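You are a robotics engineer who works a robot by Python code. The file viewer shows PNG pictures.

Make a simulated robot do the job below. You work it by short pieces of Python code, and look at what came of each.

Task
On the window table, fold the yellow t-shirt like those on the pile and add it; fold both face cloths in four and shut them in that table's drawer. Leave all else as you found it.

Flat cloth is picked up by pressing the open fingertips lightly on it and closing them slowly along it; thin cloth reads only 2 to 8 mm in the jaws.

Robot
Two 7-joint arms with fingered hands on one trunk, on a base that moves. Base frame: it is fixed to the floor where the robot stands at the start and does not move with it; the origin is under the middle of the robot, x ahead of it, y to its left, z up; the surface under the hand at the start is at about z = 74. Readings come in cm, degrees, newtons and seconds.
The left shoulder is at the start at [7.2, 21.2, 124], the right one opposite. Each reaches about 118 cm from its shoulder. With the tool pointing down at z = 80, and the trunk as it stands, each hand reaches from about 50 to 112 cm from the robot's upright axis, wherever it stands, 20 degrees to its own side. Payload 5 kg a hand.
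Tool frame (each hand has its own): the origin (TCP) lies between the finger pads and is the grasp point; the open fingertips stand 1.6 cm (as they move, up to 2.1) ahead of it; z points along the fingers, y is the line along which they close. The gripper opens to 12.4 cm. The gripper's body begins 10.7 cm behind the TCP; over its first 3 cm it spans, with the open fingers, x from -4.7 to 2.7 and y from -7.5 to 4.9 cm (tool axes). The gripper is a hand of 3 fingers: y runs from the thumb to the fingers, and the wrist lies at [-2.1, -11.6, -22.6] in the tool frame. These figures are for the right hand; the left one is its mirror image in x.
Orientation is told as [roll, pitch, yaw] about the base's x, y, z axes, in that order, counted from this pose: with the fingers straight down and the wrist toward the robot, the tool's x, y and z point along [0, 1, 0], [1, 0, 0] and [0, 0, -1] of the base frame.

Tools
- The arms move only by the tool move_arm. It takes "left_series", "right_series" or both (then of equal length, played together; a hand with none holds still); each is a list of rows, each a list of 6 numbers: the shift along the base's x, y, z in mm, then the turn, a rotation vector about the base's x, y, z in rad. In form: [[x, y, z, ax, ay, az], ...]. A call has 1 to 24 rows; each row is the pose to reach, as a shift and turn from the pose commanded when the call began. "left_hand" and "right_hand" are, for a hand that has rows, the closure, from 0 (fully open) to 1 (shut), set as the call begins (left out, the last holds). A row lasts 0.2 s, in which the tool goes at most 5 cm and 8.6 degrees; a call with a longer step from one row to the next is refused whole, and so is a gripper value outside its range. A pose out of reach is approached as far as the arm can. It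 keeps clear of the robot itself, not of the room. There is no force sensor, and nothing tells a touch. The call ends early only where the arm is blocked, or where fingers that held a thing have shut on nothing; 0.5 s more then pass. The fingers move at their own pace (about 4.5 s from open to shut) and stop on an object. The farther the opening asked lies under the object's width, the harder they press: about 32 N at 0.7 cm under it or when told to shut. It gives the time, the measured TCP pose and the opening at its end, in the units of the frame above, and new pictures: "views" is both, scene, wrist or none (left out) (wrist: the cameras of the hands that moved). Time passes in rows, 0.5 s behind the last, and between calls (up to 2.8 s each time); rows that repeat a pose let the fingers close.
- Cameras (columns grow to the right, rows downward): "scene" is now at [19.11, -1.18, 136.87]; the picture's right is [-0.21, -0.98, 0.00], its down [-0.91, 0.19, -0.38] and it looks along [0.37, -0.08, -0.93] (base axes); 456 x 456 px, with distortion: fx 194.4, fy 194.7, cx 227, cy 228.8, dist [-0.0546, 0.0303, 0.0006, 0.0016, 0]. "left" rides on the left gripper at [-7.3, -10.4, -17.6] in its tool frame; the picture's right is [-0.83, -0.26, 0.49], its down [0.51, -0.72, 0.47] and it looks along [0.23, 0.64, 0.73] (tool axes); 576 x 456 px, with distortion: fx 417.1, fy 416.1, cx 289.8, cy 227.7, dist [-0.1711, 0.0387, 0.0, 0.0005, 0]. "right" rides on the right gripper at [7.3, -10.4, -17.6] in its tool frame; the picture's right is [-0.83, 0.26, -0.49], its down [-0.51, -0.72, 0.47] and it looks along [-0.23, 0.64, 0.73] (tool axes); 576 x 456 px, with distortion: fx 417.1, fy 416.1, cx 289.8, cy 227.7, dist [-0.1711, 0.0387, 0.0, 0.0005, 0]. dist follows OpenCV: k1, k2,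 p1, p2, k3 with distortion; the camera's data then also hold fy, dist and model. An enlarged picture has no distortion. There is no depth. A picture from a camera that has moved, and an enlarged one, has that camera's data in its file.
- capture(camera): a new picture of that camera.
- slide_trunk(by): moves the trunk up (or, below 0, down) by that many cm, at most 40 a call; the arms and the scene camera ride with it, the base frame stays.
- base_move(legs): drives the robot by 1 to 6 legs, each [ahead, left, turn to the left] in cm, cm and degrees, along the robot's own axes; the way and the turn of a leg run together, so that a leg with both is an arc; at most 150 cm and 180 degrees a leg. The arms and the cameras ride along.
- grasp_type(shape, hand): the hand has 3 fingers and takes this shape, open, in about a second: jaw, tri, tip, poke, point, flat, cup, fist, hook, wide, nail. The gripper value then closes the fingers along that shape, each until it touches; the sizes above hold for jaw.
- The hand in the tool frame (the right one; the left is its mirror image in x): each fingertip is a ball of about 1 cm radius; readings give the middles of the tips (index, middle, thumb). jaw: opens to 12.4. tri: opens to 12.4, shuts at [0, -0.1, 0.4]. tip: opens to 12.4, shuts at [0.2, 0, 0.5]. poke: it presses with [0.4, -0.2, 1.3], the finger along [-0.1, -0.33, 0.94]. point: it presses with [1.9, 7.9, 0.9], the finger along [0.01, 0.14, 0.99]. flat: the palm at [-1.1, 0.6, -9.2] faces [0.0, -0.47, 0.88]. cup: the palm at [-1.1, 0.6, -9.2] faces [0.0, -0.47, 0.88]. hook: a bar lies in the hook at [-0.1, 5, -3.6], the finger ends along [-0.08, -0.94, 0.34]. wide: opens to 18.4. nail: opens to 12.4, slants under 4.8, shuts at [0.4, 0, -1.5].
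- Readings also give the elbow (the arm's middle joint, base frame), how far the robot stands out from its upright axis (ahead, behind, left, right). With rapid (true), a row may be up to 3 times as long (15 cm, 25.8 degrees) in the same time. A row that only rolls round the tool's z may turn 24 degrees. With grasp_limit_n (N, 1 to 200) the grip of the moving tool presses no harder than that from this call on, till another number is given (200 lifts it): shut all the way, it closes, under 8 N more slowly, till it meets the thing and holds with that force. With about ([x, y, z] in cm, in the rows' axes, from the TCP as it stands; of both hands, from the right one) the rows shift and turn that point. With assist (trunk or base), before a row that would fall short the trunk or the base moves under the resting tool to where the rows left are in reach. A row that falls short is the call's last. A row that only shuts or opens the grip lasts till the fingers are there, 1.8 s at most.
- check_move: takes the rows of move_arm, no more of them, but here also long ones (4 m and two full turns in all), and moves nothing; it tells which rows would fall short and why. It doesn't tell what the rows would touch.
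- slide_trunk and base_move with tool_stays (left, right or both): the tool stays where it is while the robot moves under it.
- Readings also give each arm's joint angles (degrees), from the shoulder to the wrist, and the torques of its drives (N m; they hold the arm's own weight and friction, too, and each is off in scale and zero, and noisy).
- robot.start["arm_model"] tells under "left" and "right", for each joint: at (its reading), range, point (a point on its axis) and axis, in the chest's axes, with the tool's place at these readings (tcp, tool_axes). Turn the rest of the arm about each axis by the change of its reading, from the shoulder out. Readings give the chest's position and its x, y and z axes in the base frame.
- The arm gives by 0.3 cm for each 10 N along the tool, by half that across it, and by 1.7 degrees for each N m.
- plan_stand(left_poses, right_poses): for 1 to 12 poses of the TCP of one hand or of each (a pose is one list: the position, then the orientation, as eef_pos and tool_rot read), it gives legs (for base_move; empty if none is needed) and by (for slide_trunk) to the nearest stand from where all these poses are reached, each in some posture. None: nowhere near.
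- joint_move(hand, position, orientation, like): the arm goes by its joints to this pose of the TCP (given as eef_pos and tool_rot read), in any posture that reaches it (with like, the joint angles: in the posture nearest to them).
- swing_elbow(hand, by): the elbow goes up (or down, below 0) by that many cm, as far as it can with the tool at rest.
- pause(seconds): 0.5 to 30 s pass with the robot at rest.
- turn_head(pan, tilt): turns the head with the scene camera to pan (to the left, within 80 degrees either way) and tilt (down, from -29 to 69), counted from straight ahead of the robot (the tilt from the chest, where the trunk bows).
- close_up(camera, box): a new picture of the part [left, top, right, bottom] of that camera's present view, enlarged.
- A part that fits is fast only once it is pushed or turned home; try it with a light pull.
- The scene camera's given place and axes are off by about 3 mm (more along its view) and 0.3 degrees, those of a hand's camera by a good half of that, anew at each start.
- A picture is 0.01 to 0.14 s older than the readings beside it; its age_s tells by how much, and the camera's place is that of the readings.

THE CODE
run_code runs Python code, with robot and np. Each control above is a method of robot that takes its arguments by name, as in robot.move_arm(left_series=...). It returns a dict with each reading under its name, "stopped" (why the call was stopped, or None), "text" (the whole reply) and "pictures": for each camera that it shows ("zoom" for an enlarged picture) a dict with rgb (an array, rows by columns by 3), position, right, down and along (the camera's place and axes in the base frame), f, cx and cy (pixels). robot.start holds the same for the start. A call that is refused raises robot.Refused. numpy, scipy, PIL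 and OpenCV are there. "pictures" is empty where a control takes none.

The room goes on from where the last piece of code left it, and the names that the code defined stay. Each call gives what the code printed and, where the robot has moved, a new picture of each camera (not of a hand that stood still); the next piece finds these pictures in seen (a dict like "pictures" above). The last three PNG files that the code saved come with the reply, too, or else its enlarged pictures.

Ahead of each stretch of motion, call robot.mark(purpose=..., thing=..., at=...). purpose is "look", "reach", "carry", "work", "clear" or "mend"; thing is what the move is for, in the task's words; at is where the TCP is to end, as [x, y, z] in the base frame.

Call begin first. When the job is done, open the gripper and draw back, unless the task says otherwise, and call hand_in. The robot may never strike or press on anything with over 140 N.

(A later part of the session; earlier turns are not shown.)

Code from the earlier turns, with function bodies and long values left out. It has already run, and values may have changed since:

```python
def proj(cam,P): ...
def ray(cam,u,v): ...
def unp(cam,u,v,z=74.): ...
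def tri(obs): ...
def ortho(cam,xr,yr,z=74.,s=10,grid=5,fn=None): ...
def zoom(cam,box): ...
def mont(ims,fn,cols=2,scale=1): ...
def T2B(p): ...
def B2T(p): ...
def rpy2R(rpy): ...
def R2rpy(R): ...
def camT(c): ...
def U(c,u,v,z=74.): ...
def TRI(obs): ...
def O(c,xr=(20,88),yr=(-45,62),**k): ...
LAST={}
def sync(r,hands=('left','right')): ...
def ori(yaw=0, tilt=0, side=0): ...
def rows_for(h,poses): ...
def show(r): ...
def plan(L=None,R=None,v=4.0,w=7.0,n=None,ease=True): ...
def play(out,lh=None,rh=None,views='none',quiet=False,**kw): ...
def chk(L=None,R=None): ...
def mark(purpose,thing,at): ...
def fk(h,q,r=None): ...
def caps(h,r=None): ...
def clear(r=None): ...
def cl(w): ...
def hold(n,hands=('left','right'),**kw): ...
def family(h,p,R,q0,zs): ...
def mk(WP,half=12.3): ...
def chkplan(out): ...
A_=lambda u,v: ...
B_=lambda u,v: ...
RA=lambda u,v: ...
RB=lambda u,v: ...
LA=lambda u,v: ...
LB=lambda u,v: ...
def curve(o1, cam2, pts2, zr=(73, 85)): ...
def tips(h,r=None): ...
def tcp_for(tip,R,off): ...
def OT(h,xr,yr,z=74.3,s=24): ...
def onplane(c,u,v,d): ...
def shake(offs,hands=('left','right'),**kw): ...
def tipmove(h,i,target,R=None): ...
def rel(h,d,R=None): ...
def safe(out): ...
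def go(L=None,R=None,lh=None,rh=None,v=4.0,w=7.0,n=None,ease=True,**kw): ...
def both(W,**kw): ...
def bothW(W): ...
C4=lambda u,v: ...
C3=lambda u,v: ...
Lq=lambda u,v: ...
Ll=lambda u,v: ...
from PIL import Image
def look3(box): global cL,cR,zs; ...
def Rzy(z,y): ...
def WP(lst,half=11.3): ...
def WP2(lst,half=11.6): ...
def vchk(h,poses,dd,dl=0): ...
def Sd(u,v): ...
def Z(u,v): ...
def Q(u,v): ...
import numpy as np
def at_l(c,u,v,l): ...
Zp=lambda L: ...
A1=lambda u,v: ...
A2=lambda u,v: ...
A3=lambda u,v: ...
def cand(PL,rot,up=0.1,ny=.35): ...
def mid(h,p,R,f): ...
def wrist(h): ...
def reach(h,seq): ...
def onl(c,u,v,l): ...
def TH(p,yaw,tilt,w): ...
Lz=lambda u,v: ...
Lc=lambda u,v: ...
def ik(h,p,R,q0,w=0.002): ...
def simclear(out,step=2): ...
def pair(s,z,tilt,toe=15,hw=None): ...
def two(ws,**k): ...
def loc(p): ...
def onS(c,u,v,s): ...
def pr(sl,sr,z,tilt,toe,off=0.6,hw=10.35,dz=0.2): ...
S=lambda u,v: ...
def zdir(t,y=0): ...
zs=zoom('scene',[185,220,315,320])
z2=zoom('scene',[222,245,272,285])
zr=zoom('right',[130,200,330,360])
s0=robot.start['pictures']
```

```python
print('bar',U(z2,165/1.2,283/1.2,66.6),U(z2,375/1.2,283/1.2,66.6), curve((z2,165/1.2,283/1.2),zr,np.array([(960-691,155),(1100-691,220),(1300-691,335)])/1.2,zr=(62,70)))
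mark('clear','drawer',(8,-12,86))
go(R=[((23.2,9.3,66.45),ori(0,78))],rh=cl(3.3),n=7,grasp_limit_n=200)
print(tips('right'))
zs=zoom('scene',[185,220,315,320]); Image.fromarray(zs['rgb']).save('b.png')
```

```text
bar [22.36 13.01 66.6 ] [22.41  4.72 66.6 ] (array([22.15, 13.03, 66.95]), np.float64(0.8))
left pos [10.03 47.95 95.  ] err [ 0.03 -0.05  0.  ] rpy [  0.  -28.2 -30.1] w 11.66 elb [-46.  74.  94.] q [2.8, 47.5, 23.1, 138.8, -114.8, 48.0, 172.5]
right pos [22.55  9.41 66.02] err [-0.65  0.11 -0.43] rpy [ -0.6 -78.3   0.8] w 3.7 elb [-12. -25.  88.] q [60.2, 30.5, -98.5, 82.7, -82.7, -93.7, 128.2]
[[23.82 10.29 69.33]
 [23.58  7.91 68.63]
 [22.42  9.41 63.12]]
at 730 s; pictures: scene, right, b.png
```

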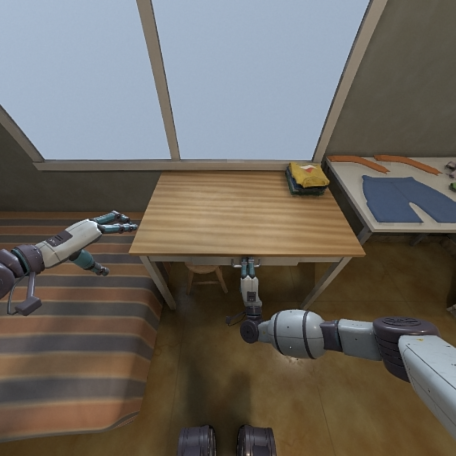

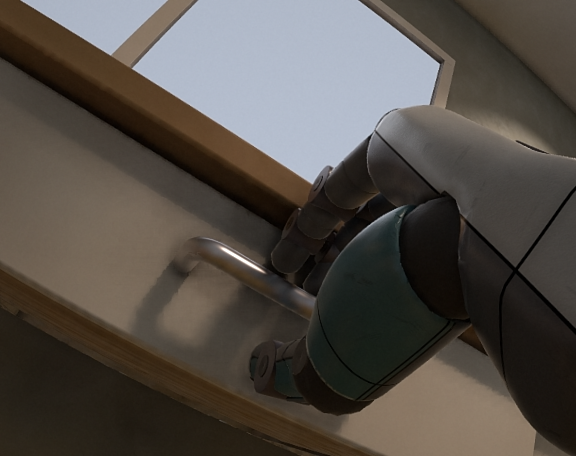

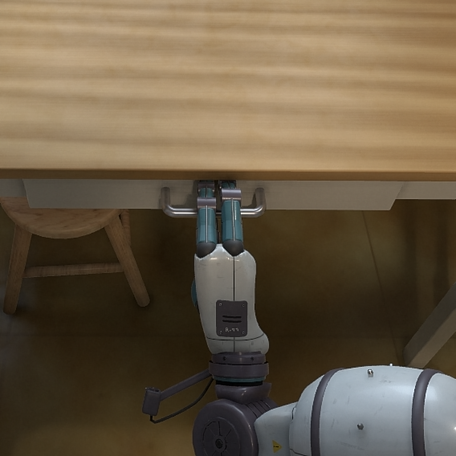

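```python
go(R=[((19,9.3,66.3),ori(0,77)),((15,9.3,66.8),ori(0,73))],v=2,quiet=True)
go(R=[((9,2,74),ori(6,58)),((6,-16,88),ori(14,42))],rh=0,v=3,w=7)
zs=zoom('scene',[120,150,380,330]); Image.fromarray(zs['rgb']).save('b.png')
z2=zoom('scene',[185,220,315,320]); z3=zoom('scene',[275,150,340,215]); mont([z2,z3],'a.png',scale=1.2)
```

```text
left pos [ 9.99 47.96 94.99] err [-0.01 -0.04 -0.01] rpy [  0.  -28.2 -30.1] w 11.66 elb [-46.  74.  94.] q [2.8, 47.5, 23.2, 138.8, -114.8, 48.0, 172.5]
right pos [  5.91 -15.93  88.11] err [-0.09  0.07  0.11] rpy [  0.1 -42.   14. ] w 11.7 elb [-37. -52. 125.] q [71.1, 95.9, -98.1, 140.1, -63.8, -47.2, 128.2]
at 738 s; pictures: scene, right, b.png, a.png
```

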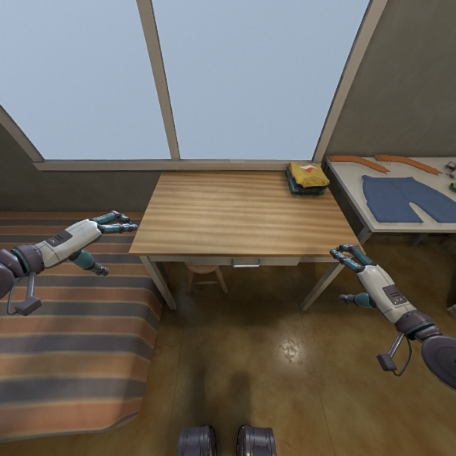

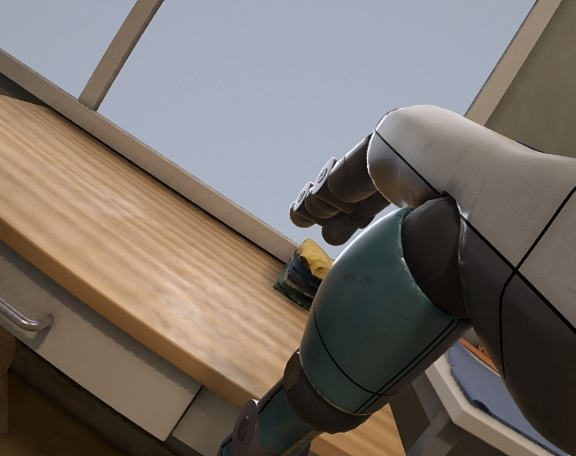

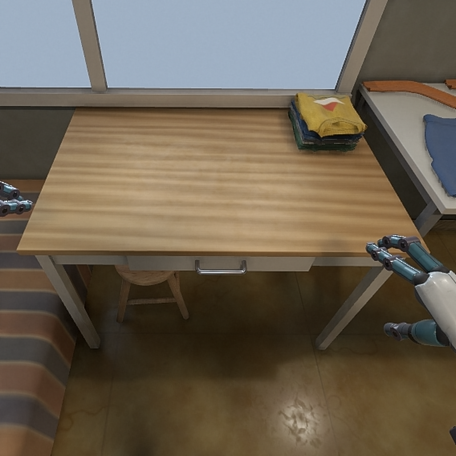

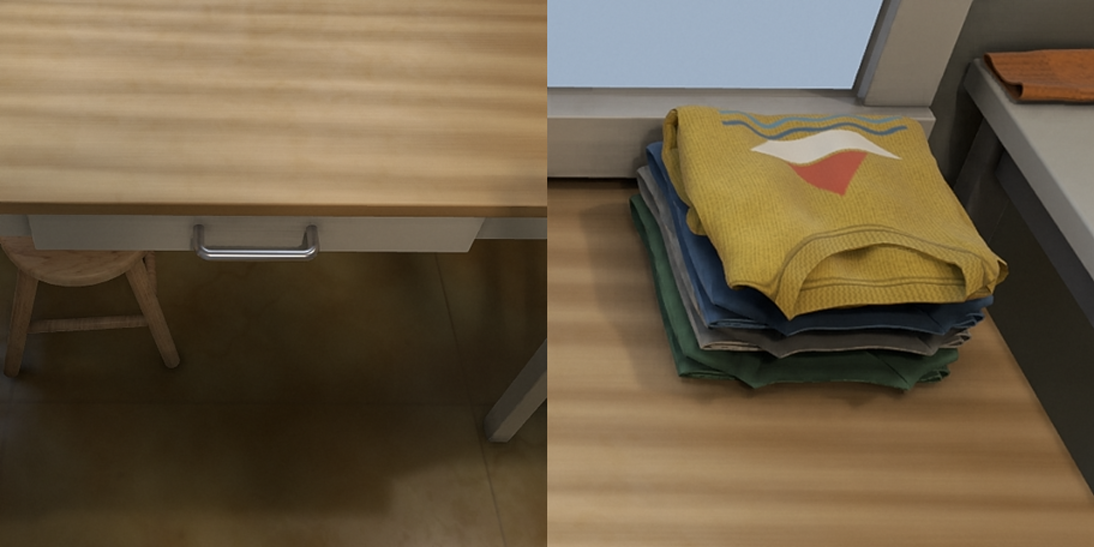

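```python
zr=zoom('right',[120,350,254,456]); z2=zoom('scene',[222,245,272,285])
print('bar',U(z2,165/1.2,283/1.2,66.6))
cS=robot.capture(camera='scene')['pictures']['scene']
mont([zr,z2],'a.png'); mont([s0['scene'],cS],'b.png',scale=1.4)
```

```text
bar [22.4  13.03 66.6 ]
at 740 s; pictures: a.png, b.png
```

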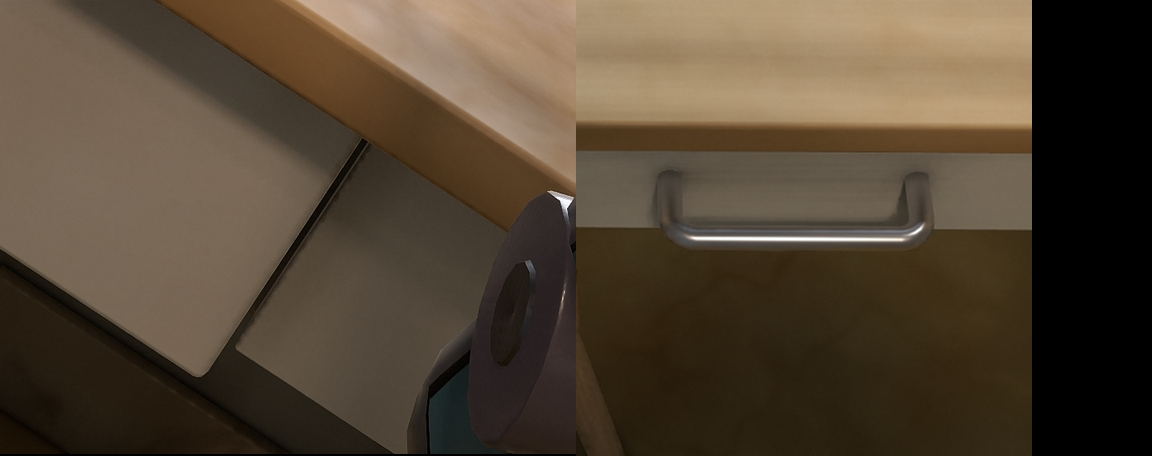

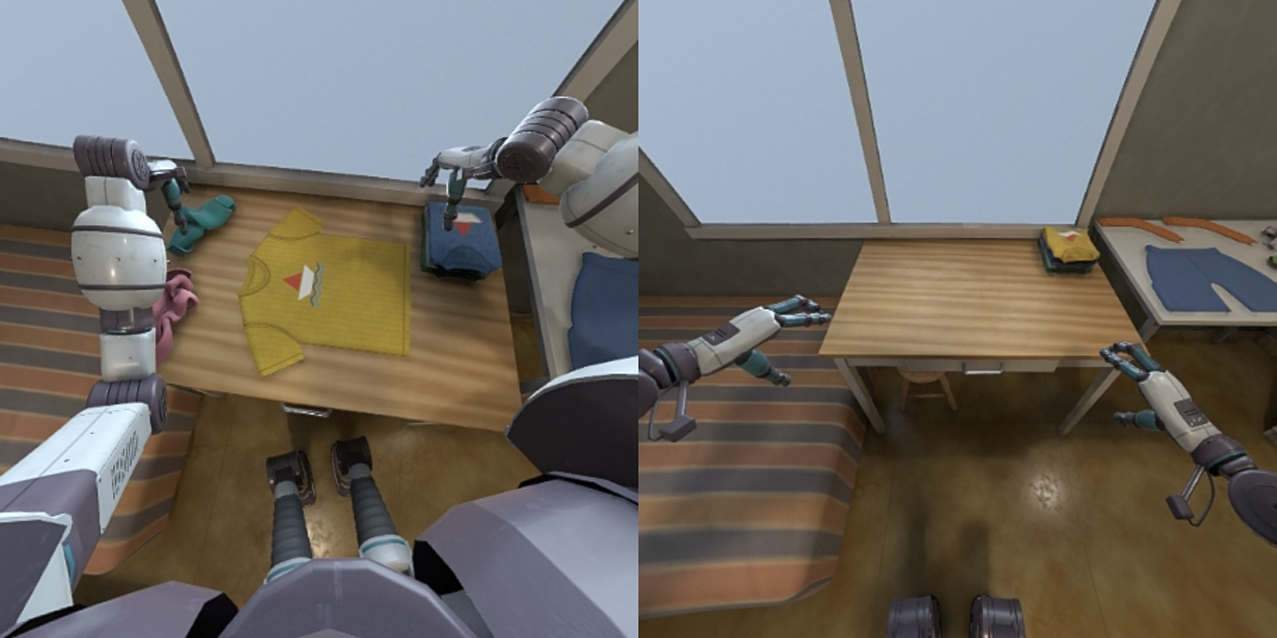

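Request:
hand_in()

```text
Handed in.
```

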